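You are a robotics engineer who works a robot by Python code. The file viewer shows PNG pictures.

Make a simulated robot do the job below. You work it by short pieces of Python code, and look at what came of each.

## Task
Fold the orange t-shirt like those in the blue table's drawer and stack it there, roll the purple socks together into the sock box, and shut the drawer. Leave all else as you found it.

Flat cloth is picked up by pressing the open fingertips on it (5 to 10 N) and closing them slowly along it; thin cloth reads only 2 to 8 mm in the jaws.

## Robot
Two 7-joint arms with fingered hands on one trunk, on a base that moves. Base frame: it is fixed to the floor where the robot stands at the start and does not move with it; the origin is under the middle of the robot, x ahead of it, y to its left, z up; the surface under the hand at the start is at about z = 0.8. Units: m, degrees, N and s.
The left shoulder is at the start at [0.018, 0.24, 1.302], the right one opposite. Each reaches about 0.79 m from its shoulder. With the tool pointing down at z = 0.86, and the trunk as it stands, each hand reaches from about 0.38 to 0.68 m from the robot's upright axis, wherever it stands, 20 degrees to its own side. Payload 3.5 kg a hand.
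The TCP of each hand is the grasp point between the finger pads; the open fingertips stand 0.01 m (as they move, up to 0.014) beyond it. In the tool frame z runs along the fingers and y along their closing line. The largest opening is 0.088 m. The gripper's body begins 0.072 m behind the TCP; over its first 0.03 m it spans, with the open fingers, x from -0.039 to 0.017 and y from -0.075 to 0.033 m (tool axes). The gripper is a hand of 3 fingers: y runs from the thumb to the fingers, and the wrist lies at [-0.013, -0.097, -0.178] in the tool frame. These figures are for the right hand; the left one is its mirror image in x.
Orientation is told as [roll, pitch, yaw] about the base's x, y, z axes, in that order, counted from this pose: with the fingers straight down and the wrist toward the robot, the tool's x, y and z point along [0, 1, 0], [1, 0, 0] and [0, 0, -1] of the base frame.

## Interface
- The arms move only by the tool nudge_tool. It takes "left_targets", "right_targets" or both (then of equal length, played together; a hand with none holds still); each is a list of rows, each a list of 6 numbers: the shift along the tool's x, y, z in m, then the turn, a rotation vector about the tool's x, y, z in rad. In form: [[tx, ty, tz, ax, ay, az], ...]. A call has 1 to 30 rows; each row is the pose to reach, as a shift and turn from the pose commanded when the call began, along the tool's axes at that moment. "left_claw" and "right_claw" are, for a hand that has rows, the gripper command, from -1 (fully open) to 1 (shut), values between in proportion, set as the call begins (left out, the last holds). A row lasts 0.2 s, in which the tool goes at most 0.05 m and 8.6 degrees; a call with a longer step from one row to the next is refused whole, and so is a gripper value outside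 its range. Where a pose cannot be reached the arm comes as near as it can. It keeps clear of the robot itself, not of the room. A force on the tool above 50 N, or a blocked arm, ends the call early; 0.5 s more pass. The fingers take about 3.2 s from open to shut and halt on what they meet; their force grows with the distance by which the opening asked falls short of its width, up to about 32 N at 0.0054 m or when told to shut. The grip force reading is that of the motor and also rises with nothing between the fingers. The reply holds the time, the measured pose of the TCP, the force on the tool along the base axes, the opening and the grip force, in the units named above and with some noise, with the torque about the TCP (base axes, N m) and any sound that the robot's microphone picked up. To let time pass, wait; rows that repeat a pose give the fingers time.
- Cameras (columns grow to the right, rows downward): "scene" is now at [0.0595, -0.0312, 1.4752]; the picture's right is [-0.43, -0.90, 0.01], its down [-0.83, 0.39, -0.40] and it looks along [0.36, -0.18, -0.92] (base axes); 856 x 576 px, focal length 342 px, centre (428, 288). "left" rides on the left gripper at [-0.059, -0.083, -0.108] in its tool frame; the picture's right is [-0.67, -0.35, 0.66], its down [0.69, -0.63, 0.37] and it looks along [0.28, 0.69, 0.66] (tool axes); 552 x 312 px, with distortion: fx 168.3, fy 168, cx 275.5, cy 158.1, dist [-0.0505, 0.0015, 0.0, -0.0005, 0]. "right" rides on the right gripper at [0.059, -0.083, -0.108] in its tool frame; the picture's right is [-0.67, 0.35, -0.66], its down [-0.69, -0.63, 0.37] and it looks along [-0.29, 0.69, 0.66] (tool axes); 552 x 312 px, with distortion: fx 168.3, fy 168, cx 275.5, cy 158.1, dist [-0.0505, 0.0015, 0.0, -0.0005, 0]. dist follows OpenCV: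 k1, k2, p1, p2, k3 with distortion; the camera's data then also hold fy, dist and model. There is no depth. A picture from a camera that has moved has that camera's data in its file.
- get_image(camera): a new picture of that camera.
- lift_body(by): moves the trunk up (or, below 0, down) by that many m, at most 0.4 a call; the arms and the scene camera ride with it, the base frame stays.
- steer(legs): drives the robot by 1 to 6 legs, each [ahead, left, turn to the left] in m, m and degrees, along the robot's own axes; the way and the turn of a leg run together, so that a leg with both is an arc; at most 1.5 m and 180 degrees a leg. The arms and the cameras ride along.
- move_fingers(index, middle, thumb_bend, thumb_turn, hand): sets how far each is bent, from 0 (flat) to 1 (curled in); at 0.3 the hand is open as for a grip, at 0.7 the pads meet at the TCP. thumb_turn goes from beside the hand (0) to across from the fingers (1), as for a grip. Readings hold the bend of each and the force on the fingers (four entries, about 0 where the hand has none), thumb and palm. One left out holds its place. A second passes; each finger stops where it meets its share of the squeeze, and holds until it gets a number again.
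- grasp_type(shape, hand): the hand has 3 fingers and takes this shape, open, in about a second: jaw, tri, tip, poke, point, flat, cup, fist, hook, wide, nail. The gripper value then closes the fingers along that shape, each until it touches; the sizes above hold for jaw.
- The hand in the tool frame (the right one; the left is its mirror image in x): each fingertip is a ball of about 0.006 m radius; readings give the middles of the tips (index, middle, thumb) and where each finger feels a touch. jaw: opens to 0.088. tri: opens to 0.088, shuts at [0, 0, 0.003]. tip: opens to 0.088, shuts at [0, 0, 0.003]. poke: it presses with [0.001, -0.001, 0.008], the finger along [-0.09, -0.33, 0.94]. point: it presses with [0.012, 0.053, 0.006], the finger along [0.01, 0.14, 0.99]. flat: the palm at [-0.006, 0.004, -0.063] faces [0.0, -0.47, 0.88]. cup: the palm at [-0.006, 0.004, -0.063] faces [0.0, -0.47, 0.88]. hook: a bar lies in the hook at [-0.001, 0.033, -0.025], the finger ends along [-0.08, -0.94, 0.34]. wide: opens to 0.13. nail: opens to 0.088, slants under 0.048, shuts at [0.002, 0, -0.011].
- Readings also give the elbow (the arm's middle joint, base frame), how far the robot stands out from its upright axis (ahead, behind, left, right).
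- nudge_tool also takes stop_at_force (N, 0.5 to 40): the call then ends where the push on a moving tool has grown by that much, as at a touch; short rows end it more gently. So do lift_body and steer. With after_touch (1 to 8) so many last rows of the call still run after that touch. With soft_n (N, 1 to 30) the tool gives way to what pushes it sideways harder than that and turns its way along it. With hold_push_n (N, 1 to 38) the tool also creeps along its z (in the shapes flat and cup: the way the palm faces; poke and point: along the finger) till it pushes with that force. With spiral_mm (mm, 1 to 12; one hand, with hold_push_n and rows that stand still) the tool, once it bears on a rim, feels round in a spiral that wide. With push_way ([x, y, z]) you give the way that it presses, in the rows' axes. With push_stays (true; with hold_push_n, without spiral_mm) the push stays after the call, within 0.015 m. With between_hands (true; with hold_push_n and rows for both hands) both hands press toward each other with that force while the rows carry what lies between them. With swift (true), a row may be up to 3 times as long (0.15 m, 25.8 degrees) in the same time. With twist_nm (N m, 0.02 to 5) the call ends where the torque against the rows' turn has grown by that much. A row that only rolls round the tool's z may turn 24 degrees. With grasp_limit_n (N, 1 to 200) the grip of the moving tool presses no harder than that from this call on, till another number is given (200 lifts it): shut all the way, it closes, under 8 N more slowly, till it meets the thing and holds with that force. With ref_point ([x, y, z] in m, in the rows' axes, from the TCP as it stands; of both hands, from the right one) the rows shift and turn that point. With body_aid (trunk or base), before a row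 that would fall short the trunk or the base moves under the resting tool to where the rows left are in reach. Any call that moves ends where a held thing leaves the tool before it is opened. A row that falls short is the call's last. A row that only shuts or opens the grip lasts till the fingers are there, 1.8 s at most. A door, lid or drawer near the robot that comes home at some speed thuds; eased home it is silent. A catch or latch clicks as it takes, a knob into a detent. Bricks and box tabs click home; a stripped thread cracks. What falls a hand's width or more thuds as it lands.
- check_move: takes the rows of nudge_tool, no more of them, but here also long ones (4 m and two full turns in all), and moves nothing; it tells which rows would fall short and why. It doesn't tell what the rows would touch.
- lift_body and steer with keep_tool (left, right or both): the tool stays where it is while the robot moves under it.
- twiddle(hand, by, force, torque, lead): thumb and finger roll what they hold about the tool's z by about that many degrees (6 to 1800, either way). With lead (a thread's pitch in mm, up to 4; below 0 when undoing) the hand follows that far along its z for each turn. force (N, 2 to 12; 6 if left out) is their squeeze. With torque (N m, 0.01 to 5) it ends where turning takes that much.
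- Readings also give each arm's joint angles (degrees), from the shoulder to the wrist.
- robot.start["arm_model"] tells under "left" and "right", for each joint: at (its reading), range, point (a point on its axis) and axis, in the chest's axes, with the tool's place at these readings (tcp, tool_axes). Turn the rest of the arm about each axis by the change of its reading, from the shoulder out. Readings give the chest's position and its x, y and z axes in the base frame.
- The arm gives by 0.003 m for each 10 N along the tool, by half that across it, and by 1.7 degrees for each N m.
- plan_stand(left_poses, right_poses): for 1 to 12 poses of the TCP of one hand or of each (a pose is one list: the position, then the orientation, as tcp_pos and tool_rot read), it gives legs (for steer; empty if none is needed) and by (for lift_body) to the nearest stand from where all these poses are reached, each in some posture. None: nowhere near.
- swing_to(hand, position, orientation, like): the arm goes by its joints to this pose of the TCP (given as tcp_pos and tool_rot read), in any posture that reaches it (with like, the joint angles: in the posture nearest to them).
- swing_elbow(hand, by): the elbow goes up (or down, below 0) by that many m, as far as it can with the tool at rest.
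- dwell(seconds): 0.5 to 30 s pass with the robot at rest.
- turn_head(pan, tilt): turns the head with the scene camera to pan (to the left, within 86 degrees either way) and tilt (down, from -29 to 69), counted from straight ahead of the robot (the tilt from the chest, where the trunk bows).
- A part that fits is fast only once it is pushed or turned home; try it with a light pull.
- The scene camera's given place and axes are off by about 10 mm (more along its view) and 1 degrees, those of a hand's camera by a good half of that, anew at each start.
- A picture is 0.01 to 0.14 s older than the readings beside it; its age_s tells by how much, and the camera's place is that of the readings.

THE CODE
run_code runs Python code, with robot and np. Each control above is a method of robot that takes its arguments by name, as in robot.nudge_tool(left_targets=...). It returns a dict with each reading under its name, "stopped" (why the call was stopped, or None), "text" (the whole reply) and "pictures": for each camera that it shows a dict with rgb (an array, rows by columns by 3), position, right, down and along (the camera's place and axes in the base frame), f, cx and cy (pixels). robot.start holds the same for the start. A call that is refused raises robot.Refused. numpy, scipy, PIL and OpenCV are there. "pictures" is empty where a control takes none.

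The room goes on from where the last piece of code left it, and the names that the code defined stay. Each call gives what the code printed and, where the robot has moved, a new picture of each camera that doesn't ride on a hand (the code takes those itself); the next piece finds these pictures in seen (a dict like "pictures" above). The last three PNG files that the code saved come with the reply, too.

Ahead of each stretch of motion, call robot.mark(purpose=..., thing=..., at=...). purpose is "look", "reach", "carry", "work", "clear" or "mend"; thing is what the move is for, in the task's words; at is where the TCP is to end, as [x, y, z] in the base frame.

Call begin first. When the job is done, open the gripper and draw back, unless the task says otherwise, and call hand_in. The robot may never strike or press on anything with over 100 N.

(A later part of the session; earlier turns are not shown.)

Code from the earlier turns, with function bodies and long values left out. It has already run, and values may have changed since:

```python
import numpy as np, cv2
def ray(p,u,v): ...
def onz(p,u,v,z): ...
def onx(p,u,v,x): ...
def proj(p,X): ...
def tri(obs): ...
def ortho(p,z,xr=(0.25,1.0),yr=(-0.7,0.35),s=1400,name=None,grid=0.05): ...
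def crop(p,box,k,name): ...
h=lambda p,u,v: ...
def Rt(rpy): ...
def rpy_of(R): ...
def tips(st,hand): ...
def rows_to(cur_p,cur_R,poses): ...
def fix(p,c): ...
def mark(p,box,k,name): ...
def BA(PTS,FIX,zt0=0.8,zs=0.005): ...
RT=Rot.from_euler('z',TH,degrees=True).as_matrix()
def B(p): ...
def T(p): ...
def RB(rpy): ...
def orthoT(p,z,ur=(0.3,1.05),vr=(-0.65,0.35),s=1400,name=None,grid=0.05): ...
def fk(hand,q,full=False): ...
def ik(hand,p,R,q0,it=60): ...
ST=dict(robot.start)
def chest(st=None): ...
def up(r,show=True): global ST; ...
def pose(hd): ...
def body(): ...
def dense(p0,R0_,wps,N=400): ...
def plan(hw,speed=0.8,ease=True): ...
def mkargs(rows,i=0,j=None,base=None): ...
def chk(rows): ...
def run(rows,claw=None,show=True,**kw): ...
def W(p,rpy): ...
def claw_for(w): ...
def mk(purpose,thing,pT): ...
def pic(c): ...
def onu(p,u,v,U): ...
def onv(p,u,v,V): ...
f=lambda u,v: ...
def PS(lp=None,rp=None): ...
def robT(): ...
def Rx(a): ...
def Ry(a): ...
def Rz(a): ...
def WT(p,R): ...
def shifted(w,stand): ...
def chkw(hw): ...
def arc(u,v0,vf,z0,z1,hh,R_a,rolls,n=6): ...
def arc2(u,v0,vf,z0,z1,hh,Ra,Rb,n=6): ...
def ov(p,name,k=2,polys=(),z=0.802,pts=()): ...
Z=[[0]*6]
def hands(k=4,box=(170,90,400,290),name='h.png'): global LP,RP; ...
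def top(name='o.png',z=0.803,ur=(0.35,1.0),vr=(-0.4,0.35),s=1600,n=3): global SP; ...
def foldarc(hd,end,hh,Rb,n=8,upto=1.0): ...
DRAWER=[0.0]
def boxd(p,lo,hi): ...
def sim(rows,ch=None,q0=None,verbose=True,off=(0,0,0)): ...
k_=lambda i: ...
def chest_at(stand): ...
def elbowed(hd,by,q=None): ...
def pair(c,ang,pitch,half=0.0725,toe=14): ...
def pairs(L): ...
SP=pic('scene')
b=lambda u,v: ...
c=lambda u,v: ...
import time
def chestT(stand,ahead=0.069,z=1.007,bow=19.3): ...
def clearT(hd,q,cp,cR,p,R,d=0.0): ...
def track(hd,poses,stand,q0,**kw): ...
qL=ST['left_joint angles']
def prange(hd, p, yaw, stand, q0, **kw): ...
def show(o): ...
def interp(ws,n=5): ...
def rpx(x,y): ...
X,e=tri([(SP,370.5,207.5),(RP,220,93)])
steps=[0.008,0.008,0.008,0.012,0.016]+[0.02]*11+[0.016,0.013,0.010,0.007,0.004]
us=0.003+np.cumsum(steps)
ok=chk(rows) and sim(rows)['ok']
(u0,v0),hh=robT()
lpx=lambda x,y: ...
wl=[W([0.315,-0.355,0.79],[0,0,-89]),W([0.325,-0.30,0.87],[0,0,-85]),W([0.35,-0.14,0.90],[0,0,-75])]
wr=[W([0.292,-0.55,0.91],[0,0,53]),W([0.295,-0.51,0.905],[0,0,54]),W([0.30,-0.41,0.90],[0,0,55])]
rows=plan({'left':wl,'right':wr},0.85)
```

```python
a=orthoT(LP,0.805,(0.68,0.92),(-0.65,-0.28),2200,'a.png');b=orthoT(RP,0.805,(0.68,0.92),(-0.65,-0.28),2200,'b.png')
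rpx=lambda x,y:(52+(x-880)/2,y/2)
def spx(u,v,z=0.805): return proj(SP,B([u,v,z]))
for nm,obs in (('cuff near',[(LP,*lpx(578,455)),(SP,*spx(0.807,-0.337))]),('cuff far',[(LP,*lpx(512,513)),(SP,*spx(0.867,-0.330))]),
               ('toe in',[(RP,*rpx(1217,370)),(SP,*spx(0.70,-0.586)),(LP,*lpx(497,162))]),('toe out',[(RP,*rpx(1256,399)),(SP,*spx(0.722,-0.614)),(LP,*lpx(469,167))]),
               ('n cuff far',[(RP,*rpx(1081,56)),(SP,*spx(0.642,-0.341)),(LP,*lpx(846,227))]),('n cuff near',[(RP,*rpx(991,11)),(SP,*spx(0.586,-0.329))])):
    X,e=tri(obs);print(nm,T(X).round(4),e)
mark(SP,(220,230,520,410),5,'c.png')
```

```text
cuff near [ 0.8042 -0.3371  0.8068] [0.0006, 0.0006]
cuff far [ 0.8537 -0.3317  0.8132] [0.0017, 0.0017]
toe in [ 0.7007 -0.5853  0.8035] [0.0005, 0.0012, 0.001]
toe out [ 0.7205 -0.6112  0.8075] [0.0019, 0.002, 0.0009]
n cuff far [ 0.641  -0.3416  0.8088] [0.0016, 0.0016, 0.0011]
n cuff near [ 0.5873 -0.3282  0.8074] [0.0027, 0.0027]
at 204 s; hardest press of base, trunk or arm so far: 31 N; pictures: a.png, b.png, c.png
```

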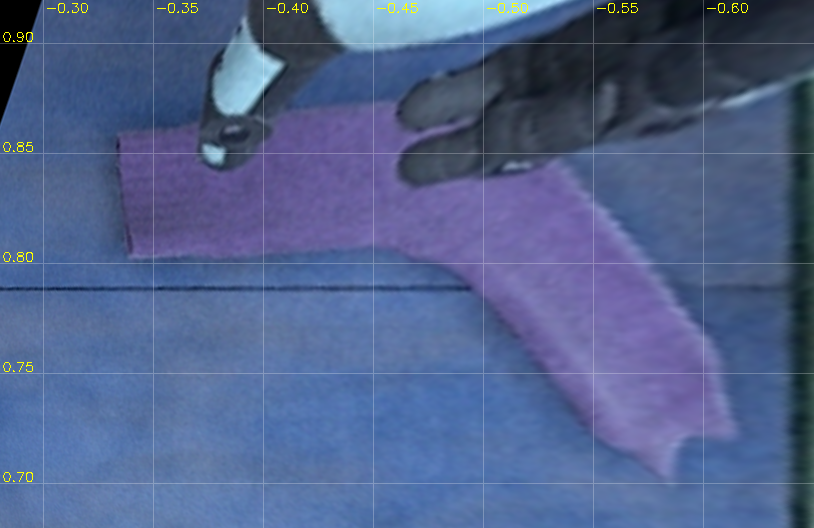

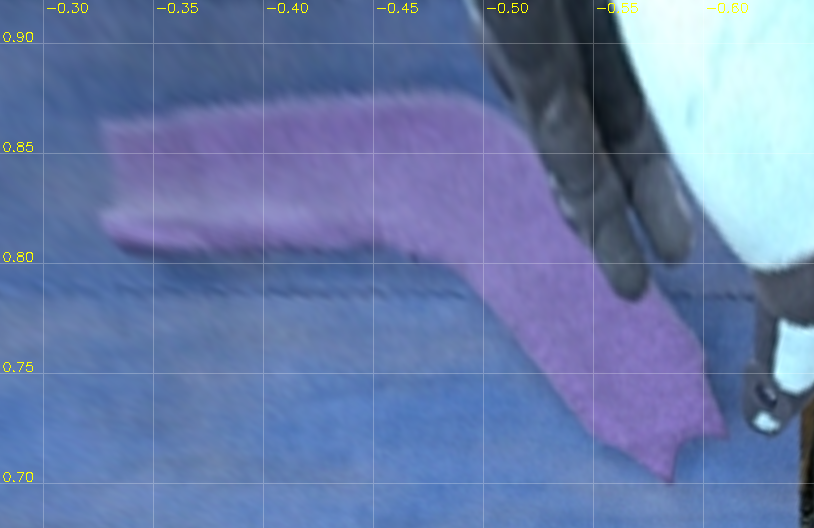

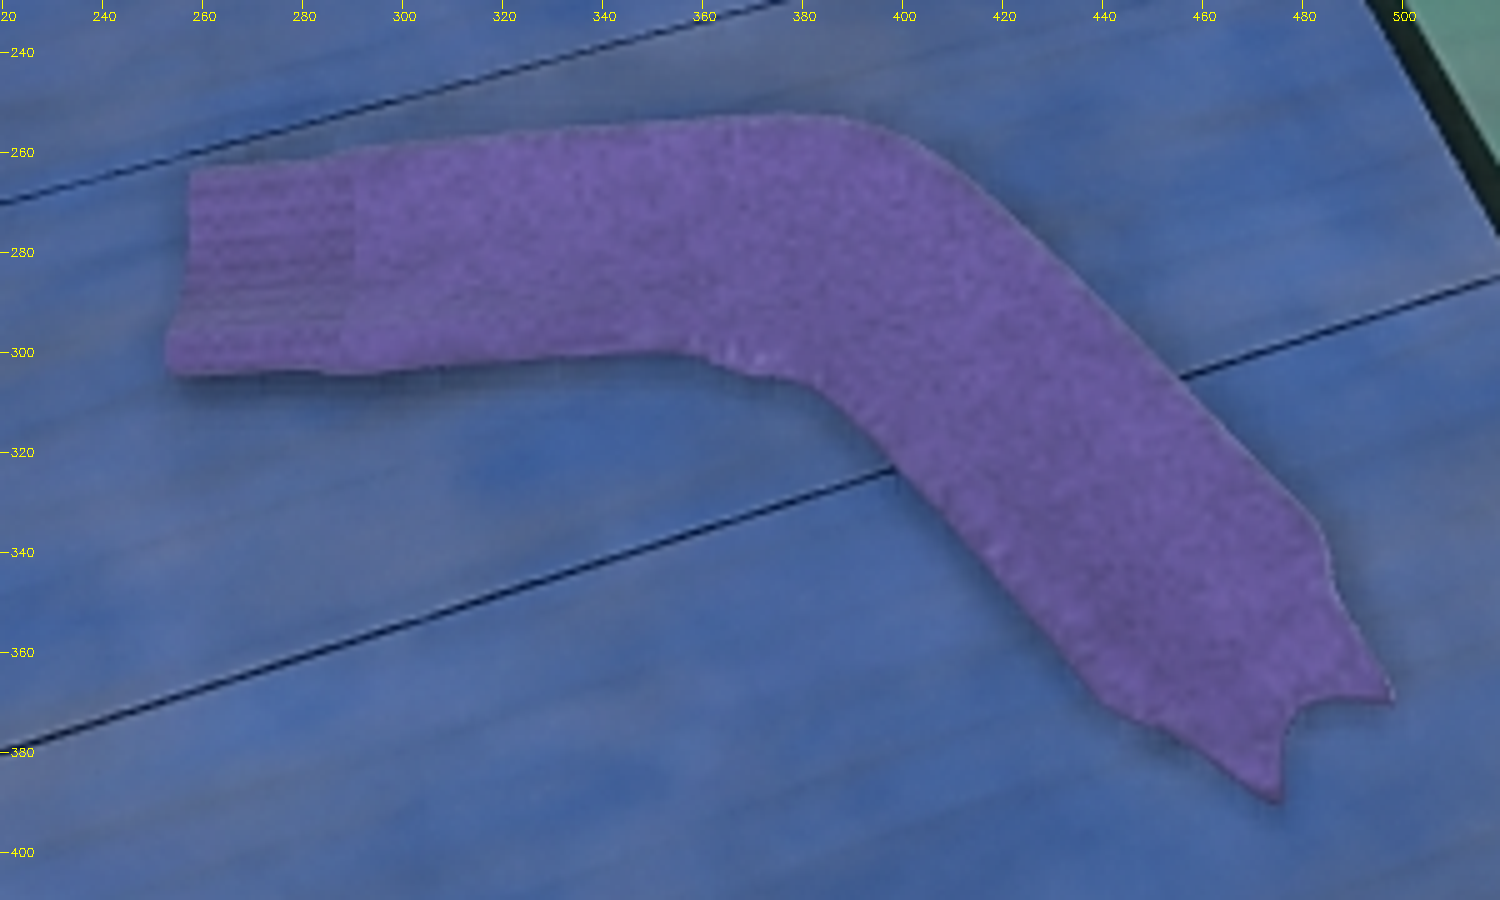

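```python
gl=np.array([0.831,-0.354]);gr=np.array([0.7356,-0.578])
wl=[W([*(gl+[-0.004,0]),0.85],[0,0,-86]),W([*gl,0.8175],[0,0,-85])]
wr=[W([*(gr+[-0.006,-0.004]),0.85],[0,0,40]),W([*gr,0.8165],[0,0,40])]
rows=plan({'left':wl,'right':wr},0.6)
if chk(rows) and sim(rows)['ok']:
    mk('reach','purple socks',[*gl,0.81])
    r=run(rows)
    if not r['stopped']:
        r=up(robot.nudge_tool(left_targets=Z*6,right_targets=Z*6,hold_push_n=6))
        hands(4,(170,90,400,290),'h.png')
```

```text
check 5 rows: every row is in reach
left worst [0.   0.02 4.  ] clear (np.float64(0.1), 4, 'cam') q [ 90.  54. -58.  60. 133. -81. -28.] elbow [ 0.59 -0.1   0.98]
right worst [0.   0.02 4.  ] clear (np.float64(0.058), 4, 'elbow') q [ 84.  37. -43.  79.  95. -83.  19.] elbow [ 0.43 -0.79  0.92]
t 206.3 stopped: None
  left T [ 0.8319 -0.3542  0.8164] [ -0.1   0.1 -85.1] F [0.2, -0.7, 0.7] w 0.0336 gf 0.2 q [90.0, 54.4, -57.0, 59.3, 132.8, -82.1, -27.6] elb [ 0.59 -0.1   0.98]
  right T [ 0.7367 -0.5789  0.8158] [ 0.   0.1 40.1] F [0.8, 0.3, 2.1] w 0.0349 gf 0.0 q [84.1, 37.4, -43.1, 78.8, 94.8, -82.9, 18.7] elb [ 0.42 -0.79  0.93]
  * left joints allow a turn about the tool's z of: [20.0, -170.0]
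  * right joints allow a turn about the tool's z of: [140.0, -60.0]
  * hardest press of base, trunk or arm so far: 31 N
  * stops so far: 1
t 208.0 stopped: None
  left T [ 0.8318 -0.3541  0.8116] [ -0.1  -0.1 -85.1] F [1.7, -1.4, 6.2] w 0.0349 gf 0.1 q [89.4, 54.1, -56.8, 59.1, 132.5, -81.6, -28.3] elb [ 0.59 -0.1   0.98]
  right T [ 0.7365 -0.5794  0.8116] [ 0.   0.1 40.1] F [1.2, 0.8, 3.6] w 0.0351 gf 0.1 q [83.6, 37.3, -43.1, 78.7, 94.3, -82.3, 18.2] elb [ 0.42 -0.79  0.92]
  * left joints allow a turn about the tool's z of: [20.0, -170.0]
  * right joints allow a turn about the tool's z of: [140.0, -60.0]
  * hardest press of base, trunk or arm so far: 31 N
  * stops so far: 1
at 208 s; hardest press of base, trunk or arm so far: 31 N; pictures: scene, h.png
```

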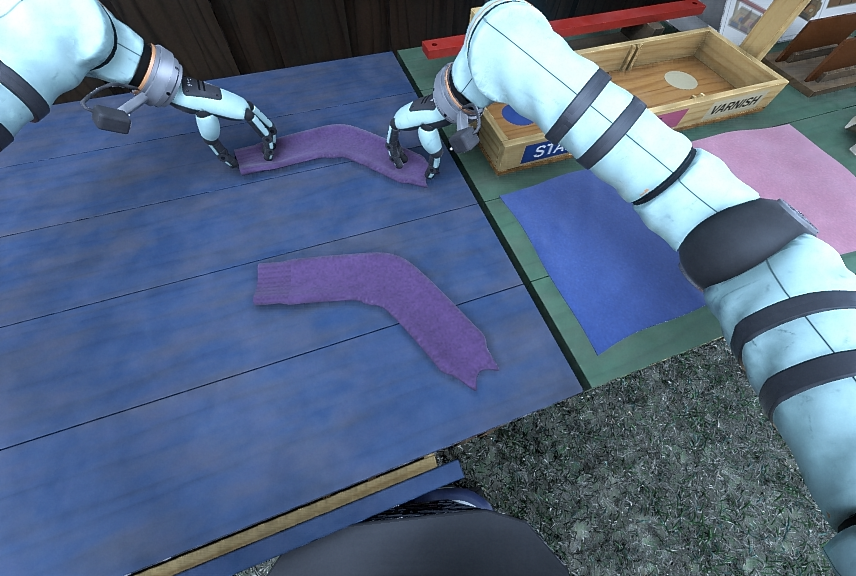

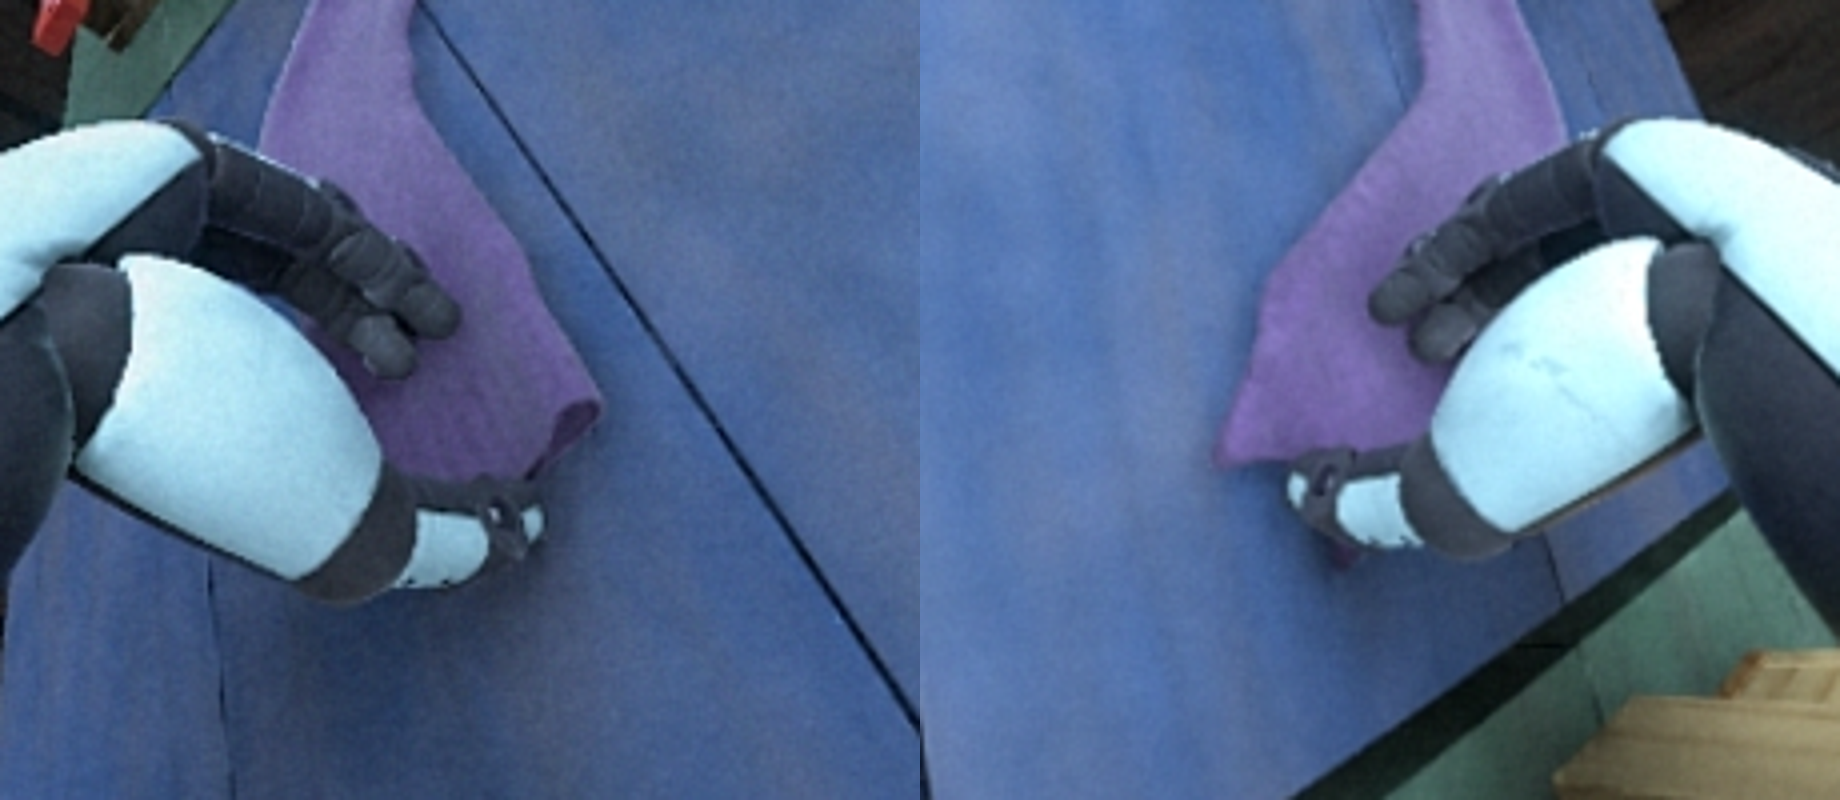

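```python
sh=[[0,0.012*min(1,(i+1)/7),0,0,0,0] for i in range(10)]
r=up(robot.nudge_tool(left_targets=sh,right_targets=sh,left_claw=1,right_claw=1,hold_push_n=7))
hands(4,(170,90,400,290),'h.png')
pl=T(pose('left')[0]);pr=T(pose('right')[0])
rows=plan({'left':[W([pl[0],pl[1],0.85],[0,0,-85])],'right':[W([pr[0],pr[1],0.85],[0,0,40])]},0.4)
if chk(rows) and sim(rows)['ok']:
    mk('carry','purple socks',[pl[0],pl[1],0.85])
    r=run(rows)
    hands(4,(170,90,400,290),'h2.png')
    mark(pic('scene'),(180,60,500,240),5,'c.png')
```

```text
t 210.4 stopped: None
  left T [ 0.8324 -0.3664  0.812 ] [ -0.    0.1 -85.1] F [0.6, 0.2, 6.1] w 0.0 gf 32.0 q [90.3, 52.2, -57.1, 57.7, 131.6, -81.4, -27.8] elb [ 0.59 -0.11  0.98]
  right T [ 0.746  -0.5714  0.8107] [-0.1  0.1 40.1] F [1.1, -1.1, 7.4] w 0.0 gf 32.0 q [84.9, 35.0, -43.4, 75.2, 93.6, -81.8, 17.0] elb [ 0.43 -0.78  0.92]
  * left joints allow a turn about the tool's z of: [20.0, -170.0]
  * right joints allow a turn about the tool's z of: [130.0, -50.0]
  * hardest press of base, trunk or arm so far: 31 N
  * stops so far: 1
check 3 rows: every row is in reach
left worst [0.    0.018 2.   ] clear (np.float64(0.105), 0, 'cam') q [ 94.  53. -57.  58. 134. -85. -24.] elbow [ 0.6  -0.11  1.  ]
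right worst [0.    0.019 2.   ] clear (np.float64(0.063), 0, 'elbow') q [ 88.  36. -43.  75.  98. -86.  19.] elbow [ 0.44 -0.78  0.94]
t 212.1 stopped: None
  left T [ 0.833  -0.3662  0.848 ] [ -0.1   0.1 -85.1] F [-0.6, -3.2, -1.0] w 0.0 gf 31.6 q [93.7, 53.5, -56.5, 58.1, 133.6, -85.6, -24.1] elb [ 0.59 -0.11  1.  ]
  right T [ 0.7462 -0.5716  0.8474] [ 0.   0.1 40.1] F [2.0, -0.3, 0.6] w 0.0 gf 32.0 q [88.7, 36.3, -42.9, 75.7, 97.5, -85.7, 19.9] elb [ 0.44 -0.78  0.95]
  * left joints allow a turn about the tool's z of: [20.0, -170.0]
  * right joints allow a turn about the tool's z of: [130.0, -50.0]
  * hardest press of base, trunk or arm so far: 31 N
  * stops so far: 1
at 213 s; hardest press of base, trunk or arm so far: 31 N; pictures: scene, h.png, h2.png, c.png
```

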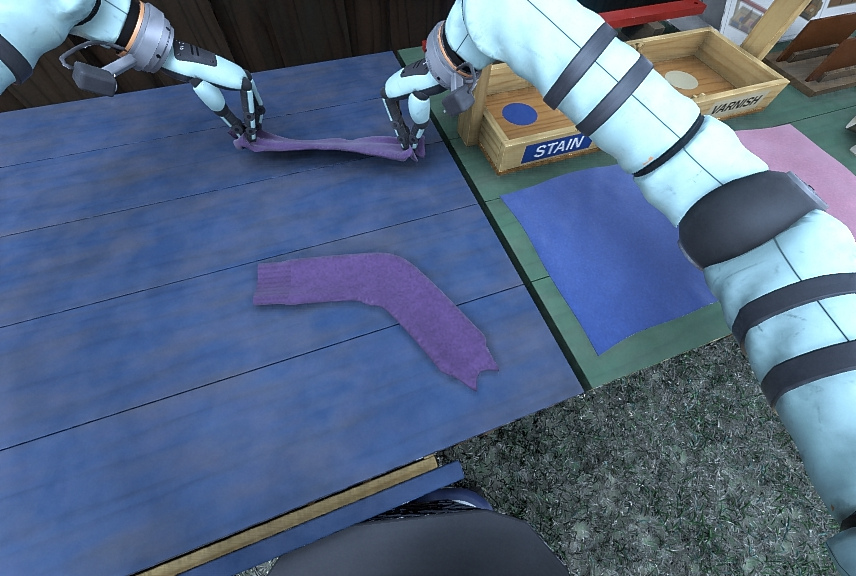

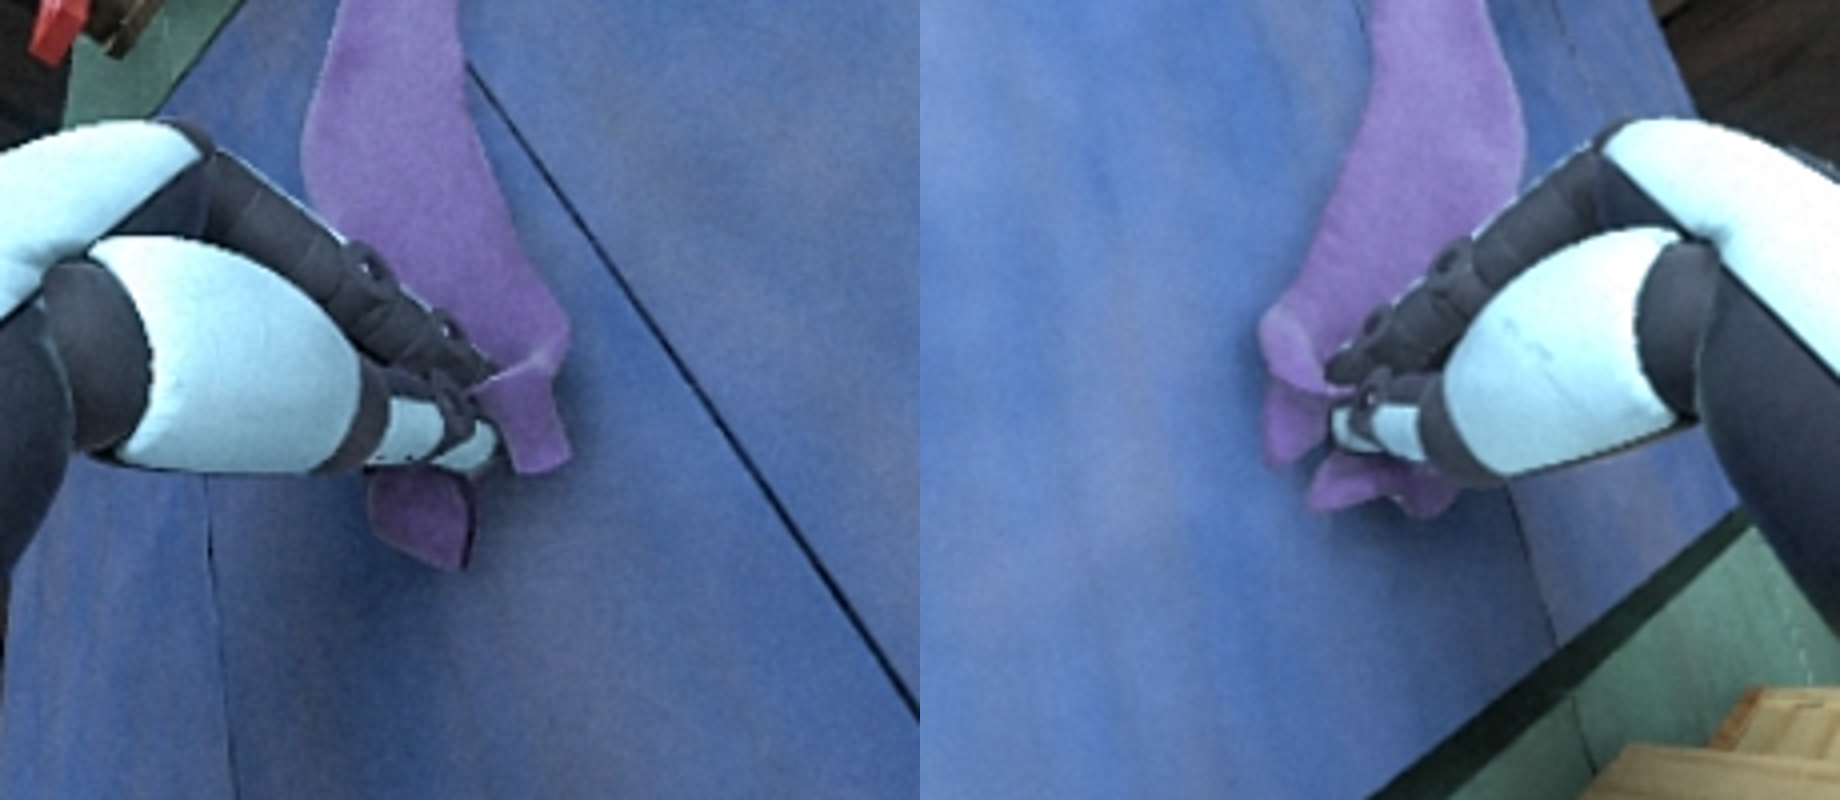

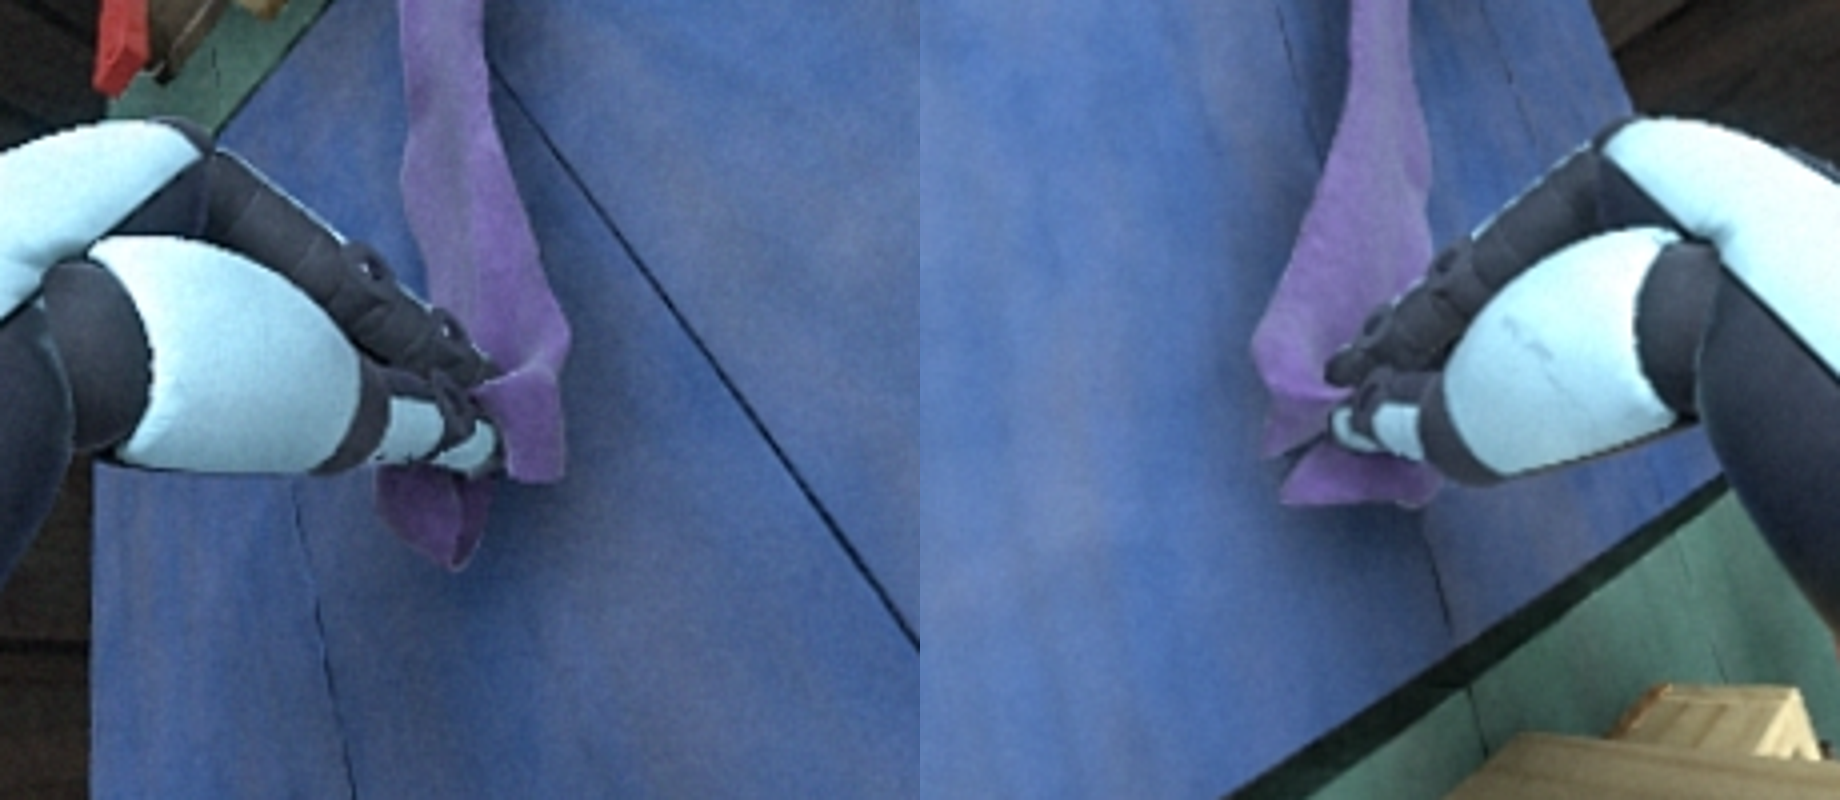

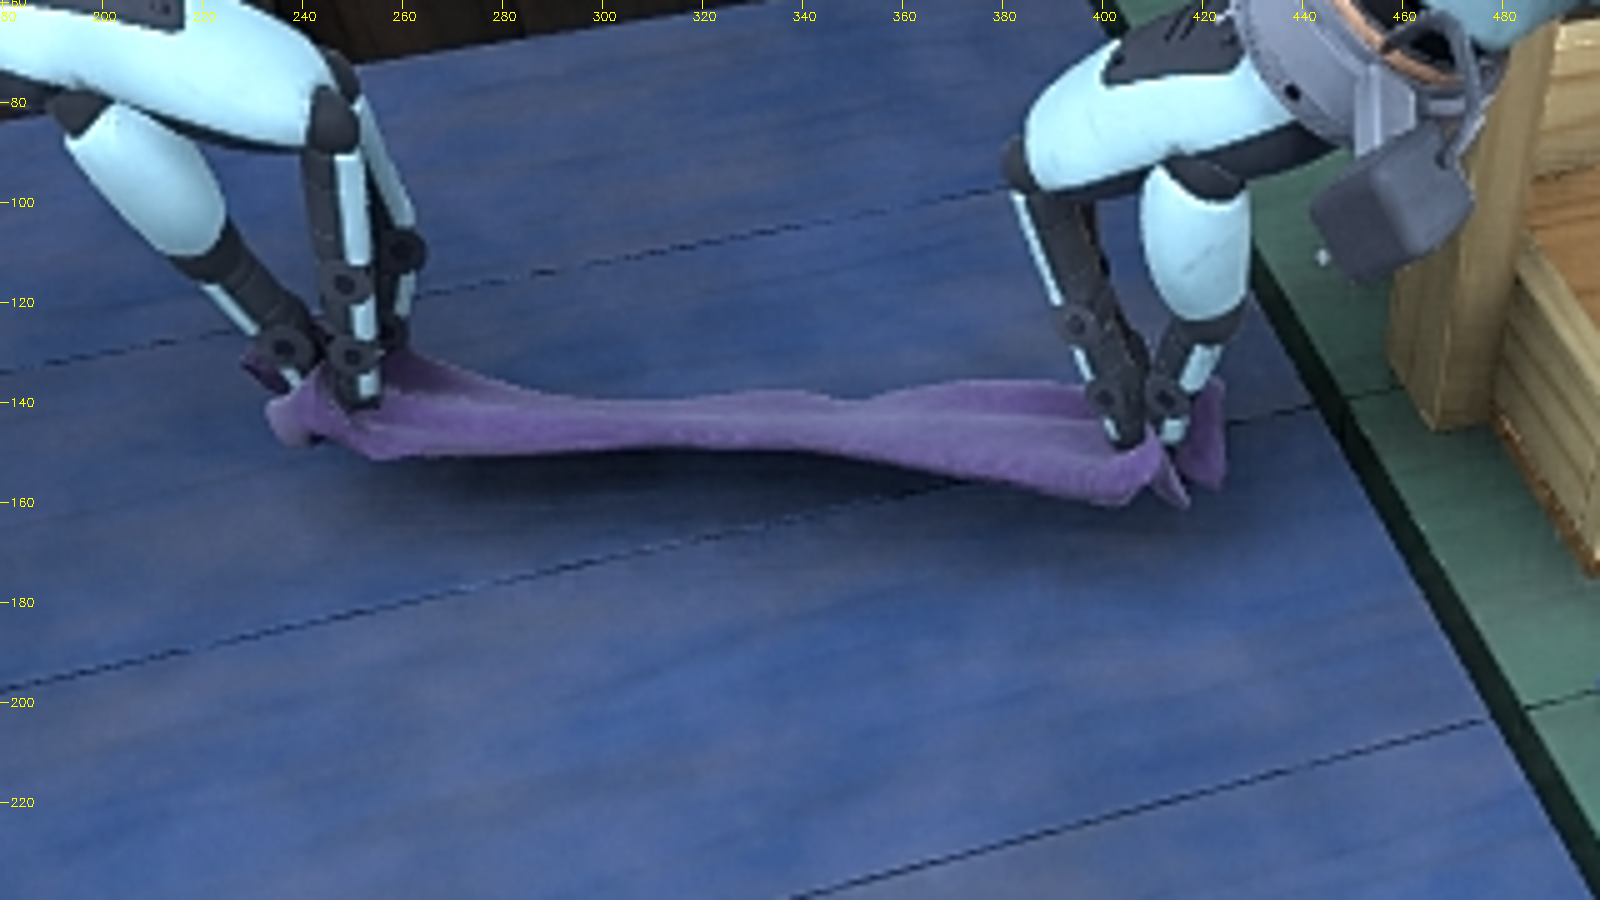

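```python
qR=ST['right_joint angles'];qL=ST['left_joint angles']
strokes=[([0.445,-0.537],21,[0.515,-0.51],21,45),([0.48,-0.524],21,[0.56,-0.49],35,65),([0.54,-0.50],45,[0.585,-0.45],70,70),([0.58,-0.47],75,[0.60,-0.39],75,75),([0.595,-0.42],75,[0.61,-0.34],75,75)]
def evalstand(stand):
    res=[]
    o=track('left',interp([([stand[0]+0.62,stand[1]-0.05,0.89],[0,0,-90]),([0.66,-0.42,0.89],[0,0,-105]),([0.604,-0.37,0.82],[0,0,-105])],2),stand,qL);res.append(max(x[1] for x in o[2:]))
    o=track('right',interp([([stand[0]+0.55,stand[1]-0.2,0.89],[0,0,35]),([0.514,-0.582,0.89],[0,0,21]),([0.4586,-0.532,0.82],[0,0,21])],2),stand,qR);res.append(max(x[1] for x in o[2:]));q=o[-1][0];cl=9
    for a,ya,b,yb,pb in strokes:
        m=(np.array(a)+b)/2
        o=track('right',interp([([*a,0.85],[0,0,ya]),([*a,0.815],[0,-30,ya]),([*m,0.86],[0,20,(ya+yb)/2]),([*b,0.84],[0,pb,yb])],2),stand,q);res.append(max(x[1] for x in o));cl=min(cl,min(x[2][0] for x in o))
        q=o[0][0]
    return np.round(res,3),cl
t0=time.time()
for u in (0.0,0.03,0.06):
    for v in (-0.28,-0.22,-0.16):
        for h in (-8,-18):
            print((u,v,h),*evalstand((u,v,h)))
print(time.time()-t0)
```

```text
(0.0, -0.28, -8) [0.009 0.    0.016 0.    0.    0.03  0.073] 0.02
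(0.0, -0.28, -18) [0.    0.    0.    0.034 0.044 0.087 0.128] 0.037
(0.0, -0.22, -8) [0.039 0.    0.    0.    0.    0.003 0.035] 0.035
(0.0, -0.22, -18) [0.    0.    0.    0.026 0.019 0.062 0.096] 0.042
(0.0, -0.16, -8) [0.076 0.    0.    0.    0.    0.    0.009] 0.042
(0.0, -0.16, -18) [0.055 0.    0.    0.024 0.006 0.036 0.068] 0.042
(0.03, -0.28, -8) [0.    0.    0.044 0.017 0.    0.    0.038] -0.026
(0.03, -0.28, -18) [0.    0.    0.007 0.001 0.008 0.057 0.104] 0.021
(0.03, -0.22, -8) [0.012 0.    0.183 0.    0.    0.    0.005] 0.024
(0.03, -0.22, -18) [0.    0.    0.    0.    0.    0.023 0.063] 0.035
(0.03, -0.16, -8) [0.049 0.    0.034 0.161 0.27  0.316 0.359] 0.042
(0.03, -0.16, -18) [0.    0.    0.    0.    0.    0.001 0.029] 0.042
(0.06, -0.28, -8) [0.    0.02  0.172 0.046 0.    0.    0.009] -0.05
(0.06, -0.28, -18) [0.    0.    0.037 0.006 0.    0.021 0.058] 0.007
(0.06, -0.22, -8) [0.    0.    0.154 0.242 0.279 0.33  0.377] 0.042
(0.06, -0.22, -18) [0.    0.    0.005 0.    0.    0.    0.025] 0.024
(0.06, -0.16, -8) [0.024 0.    0.005 0.    0.178 0.305 0.331] 0.042
(0.06, -0.16, -18) [0. 0. 0. 0. 0. 0. 0.] 0.037
3.3167202472686768
at 213 s; hardest press of base, trunk or arm so far: 31 N; pictures: none, as the robot has not moved
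```

```python
n_=np.array([0.744,-0.668]);tl=np.array([0.604,-0.370]);tr=np.array([0.4586,-0.532])
hl=tl+0.075*n_;hr=tr+0.075*n_
pl=T(pose('left')[0]);pr=T(pose('right')[0])
wl=[W([*(pl[:2]*0.88+hl*0.12),0.89],[0,0,-88]),W([*(pl[:2]*0.5+hl*0.5),0.905],[0,0,-95]),W([*hl,0.905],[0,0,-104.7])]
wr=[W([*(pr[:2]*0.88+hr*0.12),0.89],[0,0,37]),W([*(pr[:2]*0.5+hr*0.5),0.905],[0,0,30]),W([*hr,0.905],[0,0,21])]
rows=plan({'left':wl,'right':wr},0.55)
print(chk(rows));s=sim(rows);print(s['ok'])
print([round(float(np.linalg.norm(a[0]-b[0])),3) for a,b in zip(rows['left'],rows['right'])])
q={'left':s['left'],'right':s['right']}
for f in np.linspace(0,1,5):
    st=np.array([0.108,-0.371,-14.8])*(1-f)+f*np.array([0.05,-0.17,-18])
    for hd,p,y in (('left',hl,-104.7),('right',hr,21)):
        o=track(hd,[([*p,0.905],[0,0,y])],st,q[hd]);q[hd]=o[-1][0];print(f,hd,show(o))
```

```text
check 11 rows: every row is in reach
True
left worst [0.    0.017 0.   ] clear (np.float64(0.135), 0, 'elbow') q [ 95.  62. -56.  98. 137. -84.  -9.] elbow [ 0.59 -0.07  1.02]
right worst [0.    0.026 0.   ] clear (np.float64(0.084), 0, 'elbow') q [ 88.  69. -44. 139. 104. -97.  84.] elbow [ 0.34 -0.89  1.01]
True
[0.223, 0.222, 0.22, 0.219, 0.218, 0.217, 0.217, 0.217, 0.217, 0.217, 0.218]
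0.0 left err 0.000 clear (np.float64(0.154), 'upper') q [ 96.  61. -56.  96. 137. -85. -10.] elbow [ 0.58 -0.07  1.02]
0.0 right err 0.000 clear (np.float64(0.152), 'elbow') q [ 87.  69. -43. 138. 103. -96.  82.] elbow [ 0.33 -0.89  1.01]
0.25 left err 0.000 clear (np.float64(0.154), 'elbow') q [ 99.  53. -58.  87. 135. -85.  -9.] elbow [ 0.58 -0.07  1.02]
0.25 right err 0.000 clear (np.float64(0.164), 'elbow') q [ 80.  75. -38. 133. 105. -91.  68.] elbow [ 0.27 -0.86  1.01]
0.5 left err 0.000 clear (np.float64(0.155), 'upper') q [102.  45. -59.  77. 134. -86. -11.] elbow [ 0.57 -0.08  1.02]
0.5 right err 0.000 clear (np.float64(0.184), 'elbow') q [ 74.  78. -33. 126. 107. -86.  54.] elbow [ 0.23 -0.82  1.  ]
0.75 left err 0.000 clear (np.float64(0.158), 'upper') q [106.  36. -60.  63. 133. -87. -14.] elbow [ 0.56 -0.08  1.02]
0.75 right err 0.000 clear (np.float64(0.188), 'cam') q [ 71.  80. -30. 118. 110. -84.  41.] elbow [ 0.2  -0.77  1.  ]
1.0 left err 0.000 clear (np.float64(0.162), 'upper') q [110.  24. -60.  42. 134. -89. -20.] elbow [ 0.53 -0.1   1.03]
1.0 right err 0.000 clear (np.float64(0.188), 'cam') q [ 69.  79. -29. 108. 113. -84.  30.] elbow [ 0.17 -0.73  0.99]
at 216 s; hardest press of base, trunk or arm so far: 31 N; pictures: scene
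```

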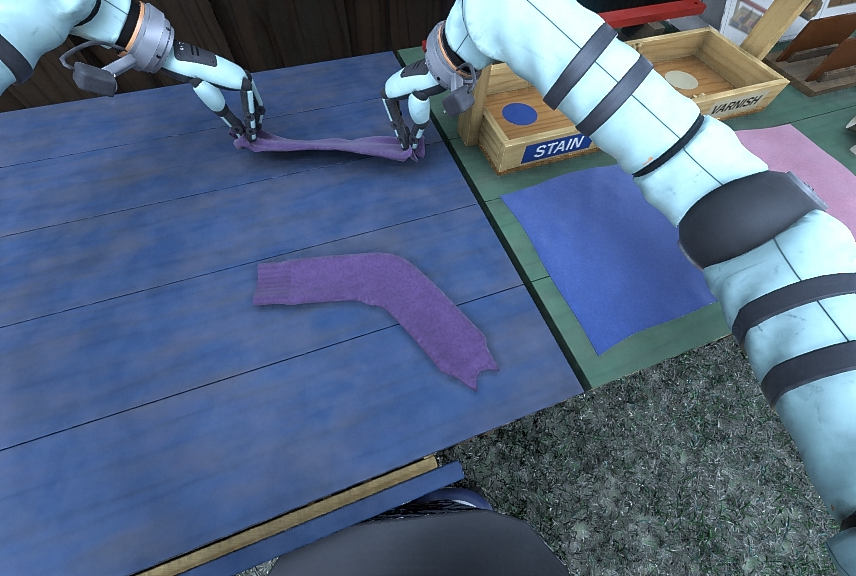

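```python
mk('carry','purple socks',[*hl,0.905])
r=run(rows)
def leg_to(stand):
    (u,v),h=robT();dh=stand[2]-h;d=Rz(-(h+dh/2))@[stand[0]-u,stand[1]-v,0]
    k=1 if abs(dh)<1e-3 else np.radians(dh/2)/np.sin(np.radians(dh/2))
    return [float(d[0]*k),float(d[1]*k),float(dh)]
if not r['stopped']:
    lg=leg_to((0.055,-0.175,-18));print(lg)
    r=up(robot.steer(legs=[lg],keep_tool='both'));print(robT())
    hands(2,(60,0,500,312))
    top('o2.png',z=0.805,ur=(0.35,0.85),vr=(-0.75,-0.2),s=1600)
```

```text
t 218.4 stopped: None
  left T [ 0.6596 -0.4208  0.9042] [   0.3    0.  -104.4] F [1.1, -1.8, -0.6] w 0.0 gf 31.8 q [95.1, 62.8, -55.4, 98.8, 136.8, -83.7, -8.8] elb [ 0.58 -0.07  1.02]
  right T [ 0.5135 -0.582   0.9055] [ 0.3  0.  20.7] F [3.5, 0.9, 0.6] w 0.0 gf 31.7 q [89.0, 69.1, -44.1, 139.2, 104.3, -96.9, 84.9] elb [ 0.33 -0.89  1.02]
  * left joints allow a turn about the tool's z of: [40.0, -170.0]
  * right joints allow a turn about the tool's z of: [100.0, -100.0]
  * hardest press of base, trunk or arm so far: 31 N
  * stops so far: 1
[-0.10581996518166056, 0.17319902896599695, -3.200000000000001]
t 223.3 stopped: None
  left T [ 0.6606 -0.4204  0.9044] [   0.2   -0.1 -104.6] F [0.8, 1.1, -0.8] w 0.0 gf 32.2 q [108.3, 29.0, -59.1, 53.2, 131.6, -87.7, -15.3] elb [ 0.55 -0.09  1.03]
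  right T [ 0.5154 -0.5812  0.9051] [ 0.4 -0.2 21. ] F [0.2, 0.1, 1.7] w 0.0 gf 32.6 q [68.9, 80.5, -28.3, 111.8, 113.7, -83.6, 33.0] elb [ 0.17 -0.74  1.  ]
  * hardest press of base, trunk or arm so far: 31 N
  * stops so far: 1
(array([ 0.0582, -0.175 ]), -18.1)
at 224 s; hardest press of base, trunk or arm so far: 31 N; pictures: scene, h.png, o2.png
```

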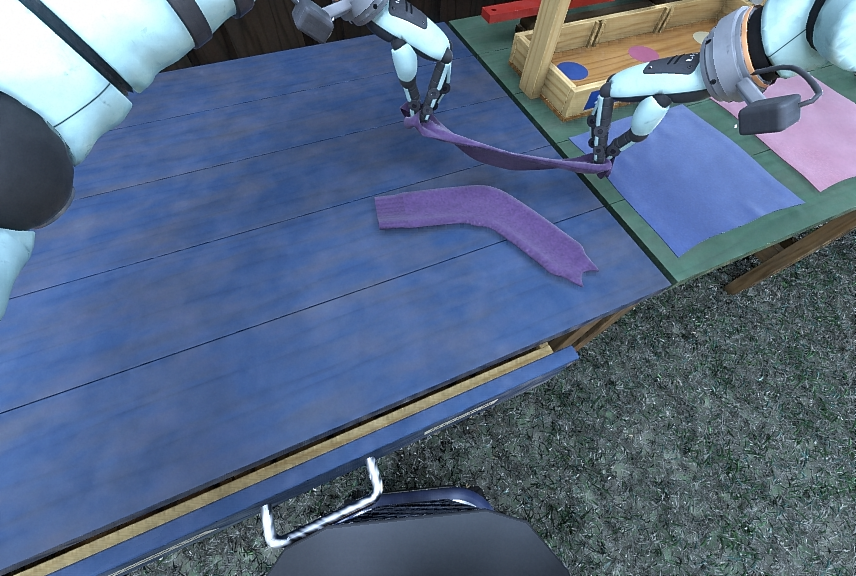

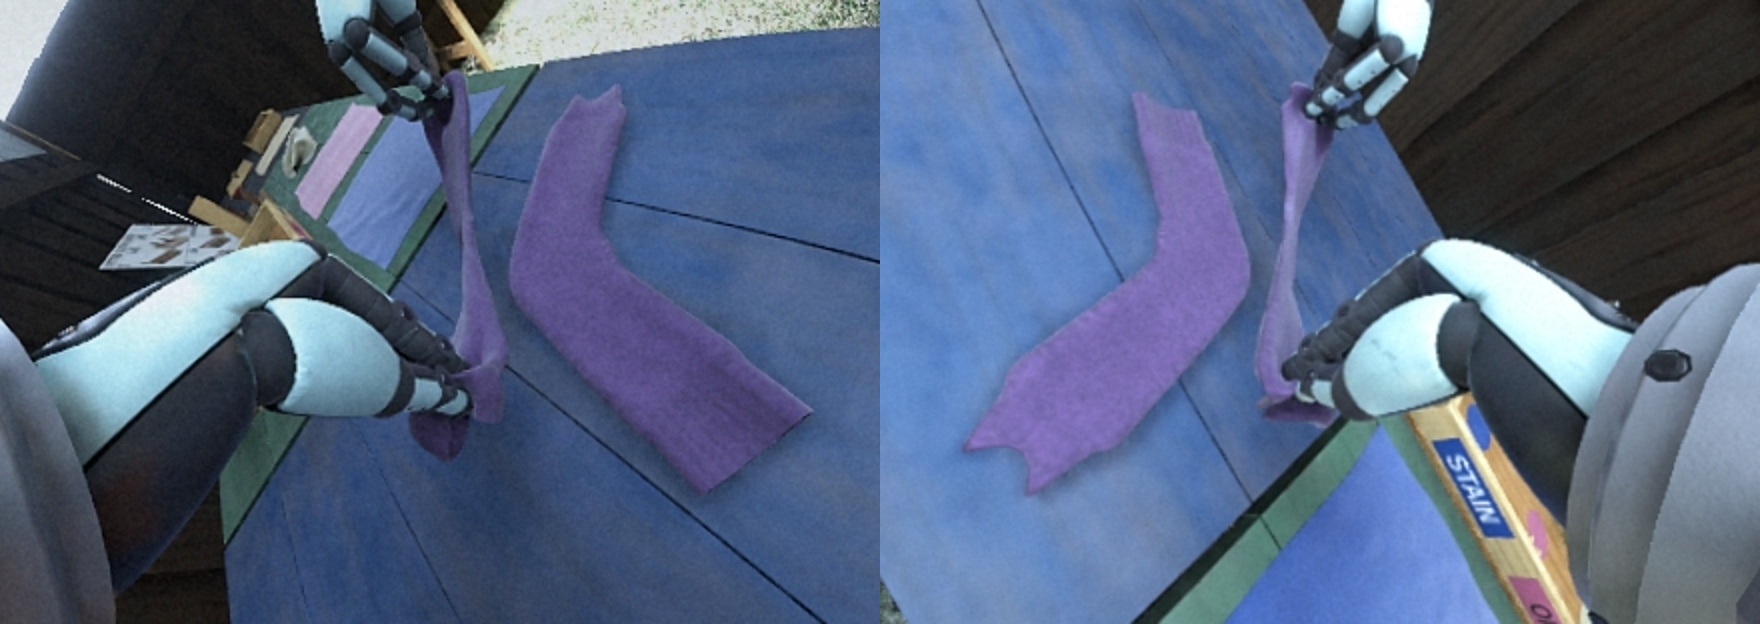

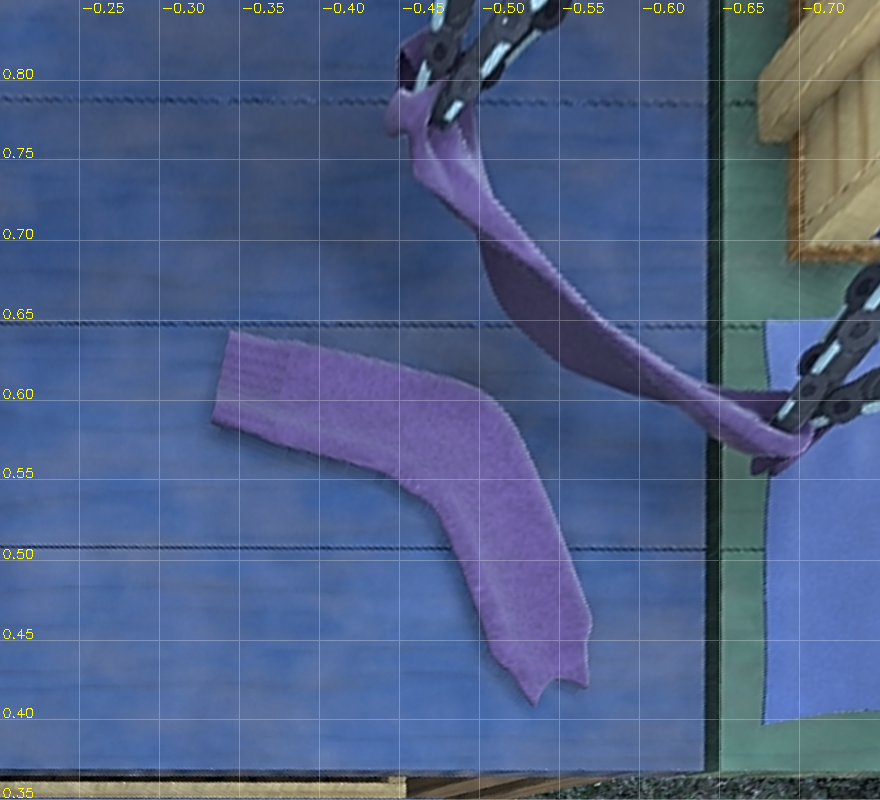

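```python
def rayT(p,u,v):
    o,d=ray(p,u,v);return T(o),RT.T@d
for px in ((480,162),(500,167.5),(520,169)):
    o,d=rayT(SP,*px)
    for z in (0.82,0.83,0.84,0.85,0.86):
        X=o+d*(z-o[2])/d[2];a=proj(LP,B(X));b=proj(RP,B(X))
        print(px,z,X.round(3),'off',round(float((X[:2]-tl)@n_),3),'L',((a-[60,0])*2).round(0),'R',((b-[52,0])*2+[880,0]).round(0))
mark(SP,(360,90,640,300),5,'c.png')
```

```text
(480, 162) 0.82 [ 0.637 -0.507  0.82 ] off 0.116 L [470. 318.] R [1289.  260.]
(480, 162) 0.83 [ 0.627 -0.5    0.83 ] off 0.104 L [475. 306.] R [1284.  250.]
(480, 162) 0.84 [ 0.617 -0.493  0.84 ] off 0.092 L [481. 293.] R [1279.  238.]
(480, 162) 0.85 [ 0.608 -0.486  0.85 ] off 0.08 L [487. 278.] R [1273.  225.]
(480, 162) 0.86 [ 0.598 -0.479  0.86 ] off 0.069 L [494. 262.] R [1266.  211.]
(500, 167.5) 0.82 [ 0.616 -0.529  0.82 ] off 0.115 L [468. 285.] R [1286.  289.]
(500, 167.5) 0.83 [ 0.607 -0.521  0.83 ] off 0.103 L [473. 273.] R [1281.  278.]
(500, 167.5) 0.84 [ 0.598 -0.514  0.84 ] off 0.091 L [479. 259.] R [1275.  267.]
(500, 167.5) 0.85 [ 0.589 -0.506  0.85 ] off 0.08 L [485. 245.] R [1269.  254.]
(500, 167.5) 0.86 [ 0.579 -0.499  0.86 ] off 0.068 L [491. 228.] R [1262.  239.]
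(520, 169) 0.82 [ 0.602 -0.555  0.82 ] off 0.122 L [460. 261.] R [1291.  321.]
(520, 169) 0.83 [ 0.594 -0.546  0.83 ] off 0.11 L [464. 249.] R [1286.  311.]
(520, 169) 0.84 [ 0.585 -0.538  0.84 ] off 0.098 L [469. 236.] R [1280.  300.]
(520, 169) 0.85 [ 0.576 -0.53   0.85 ] off 0.086 L [474. 222.] R [1274.  288.]
(520, 169) 0.86 [ 0.568 -0.522  0.86 ] off 0.074 L [480. 206.] R [1266.  274.]
at 224 s; hardest press of base, trunk or arm so far: 31 N; pictures: c.png
```

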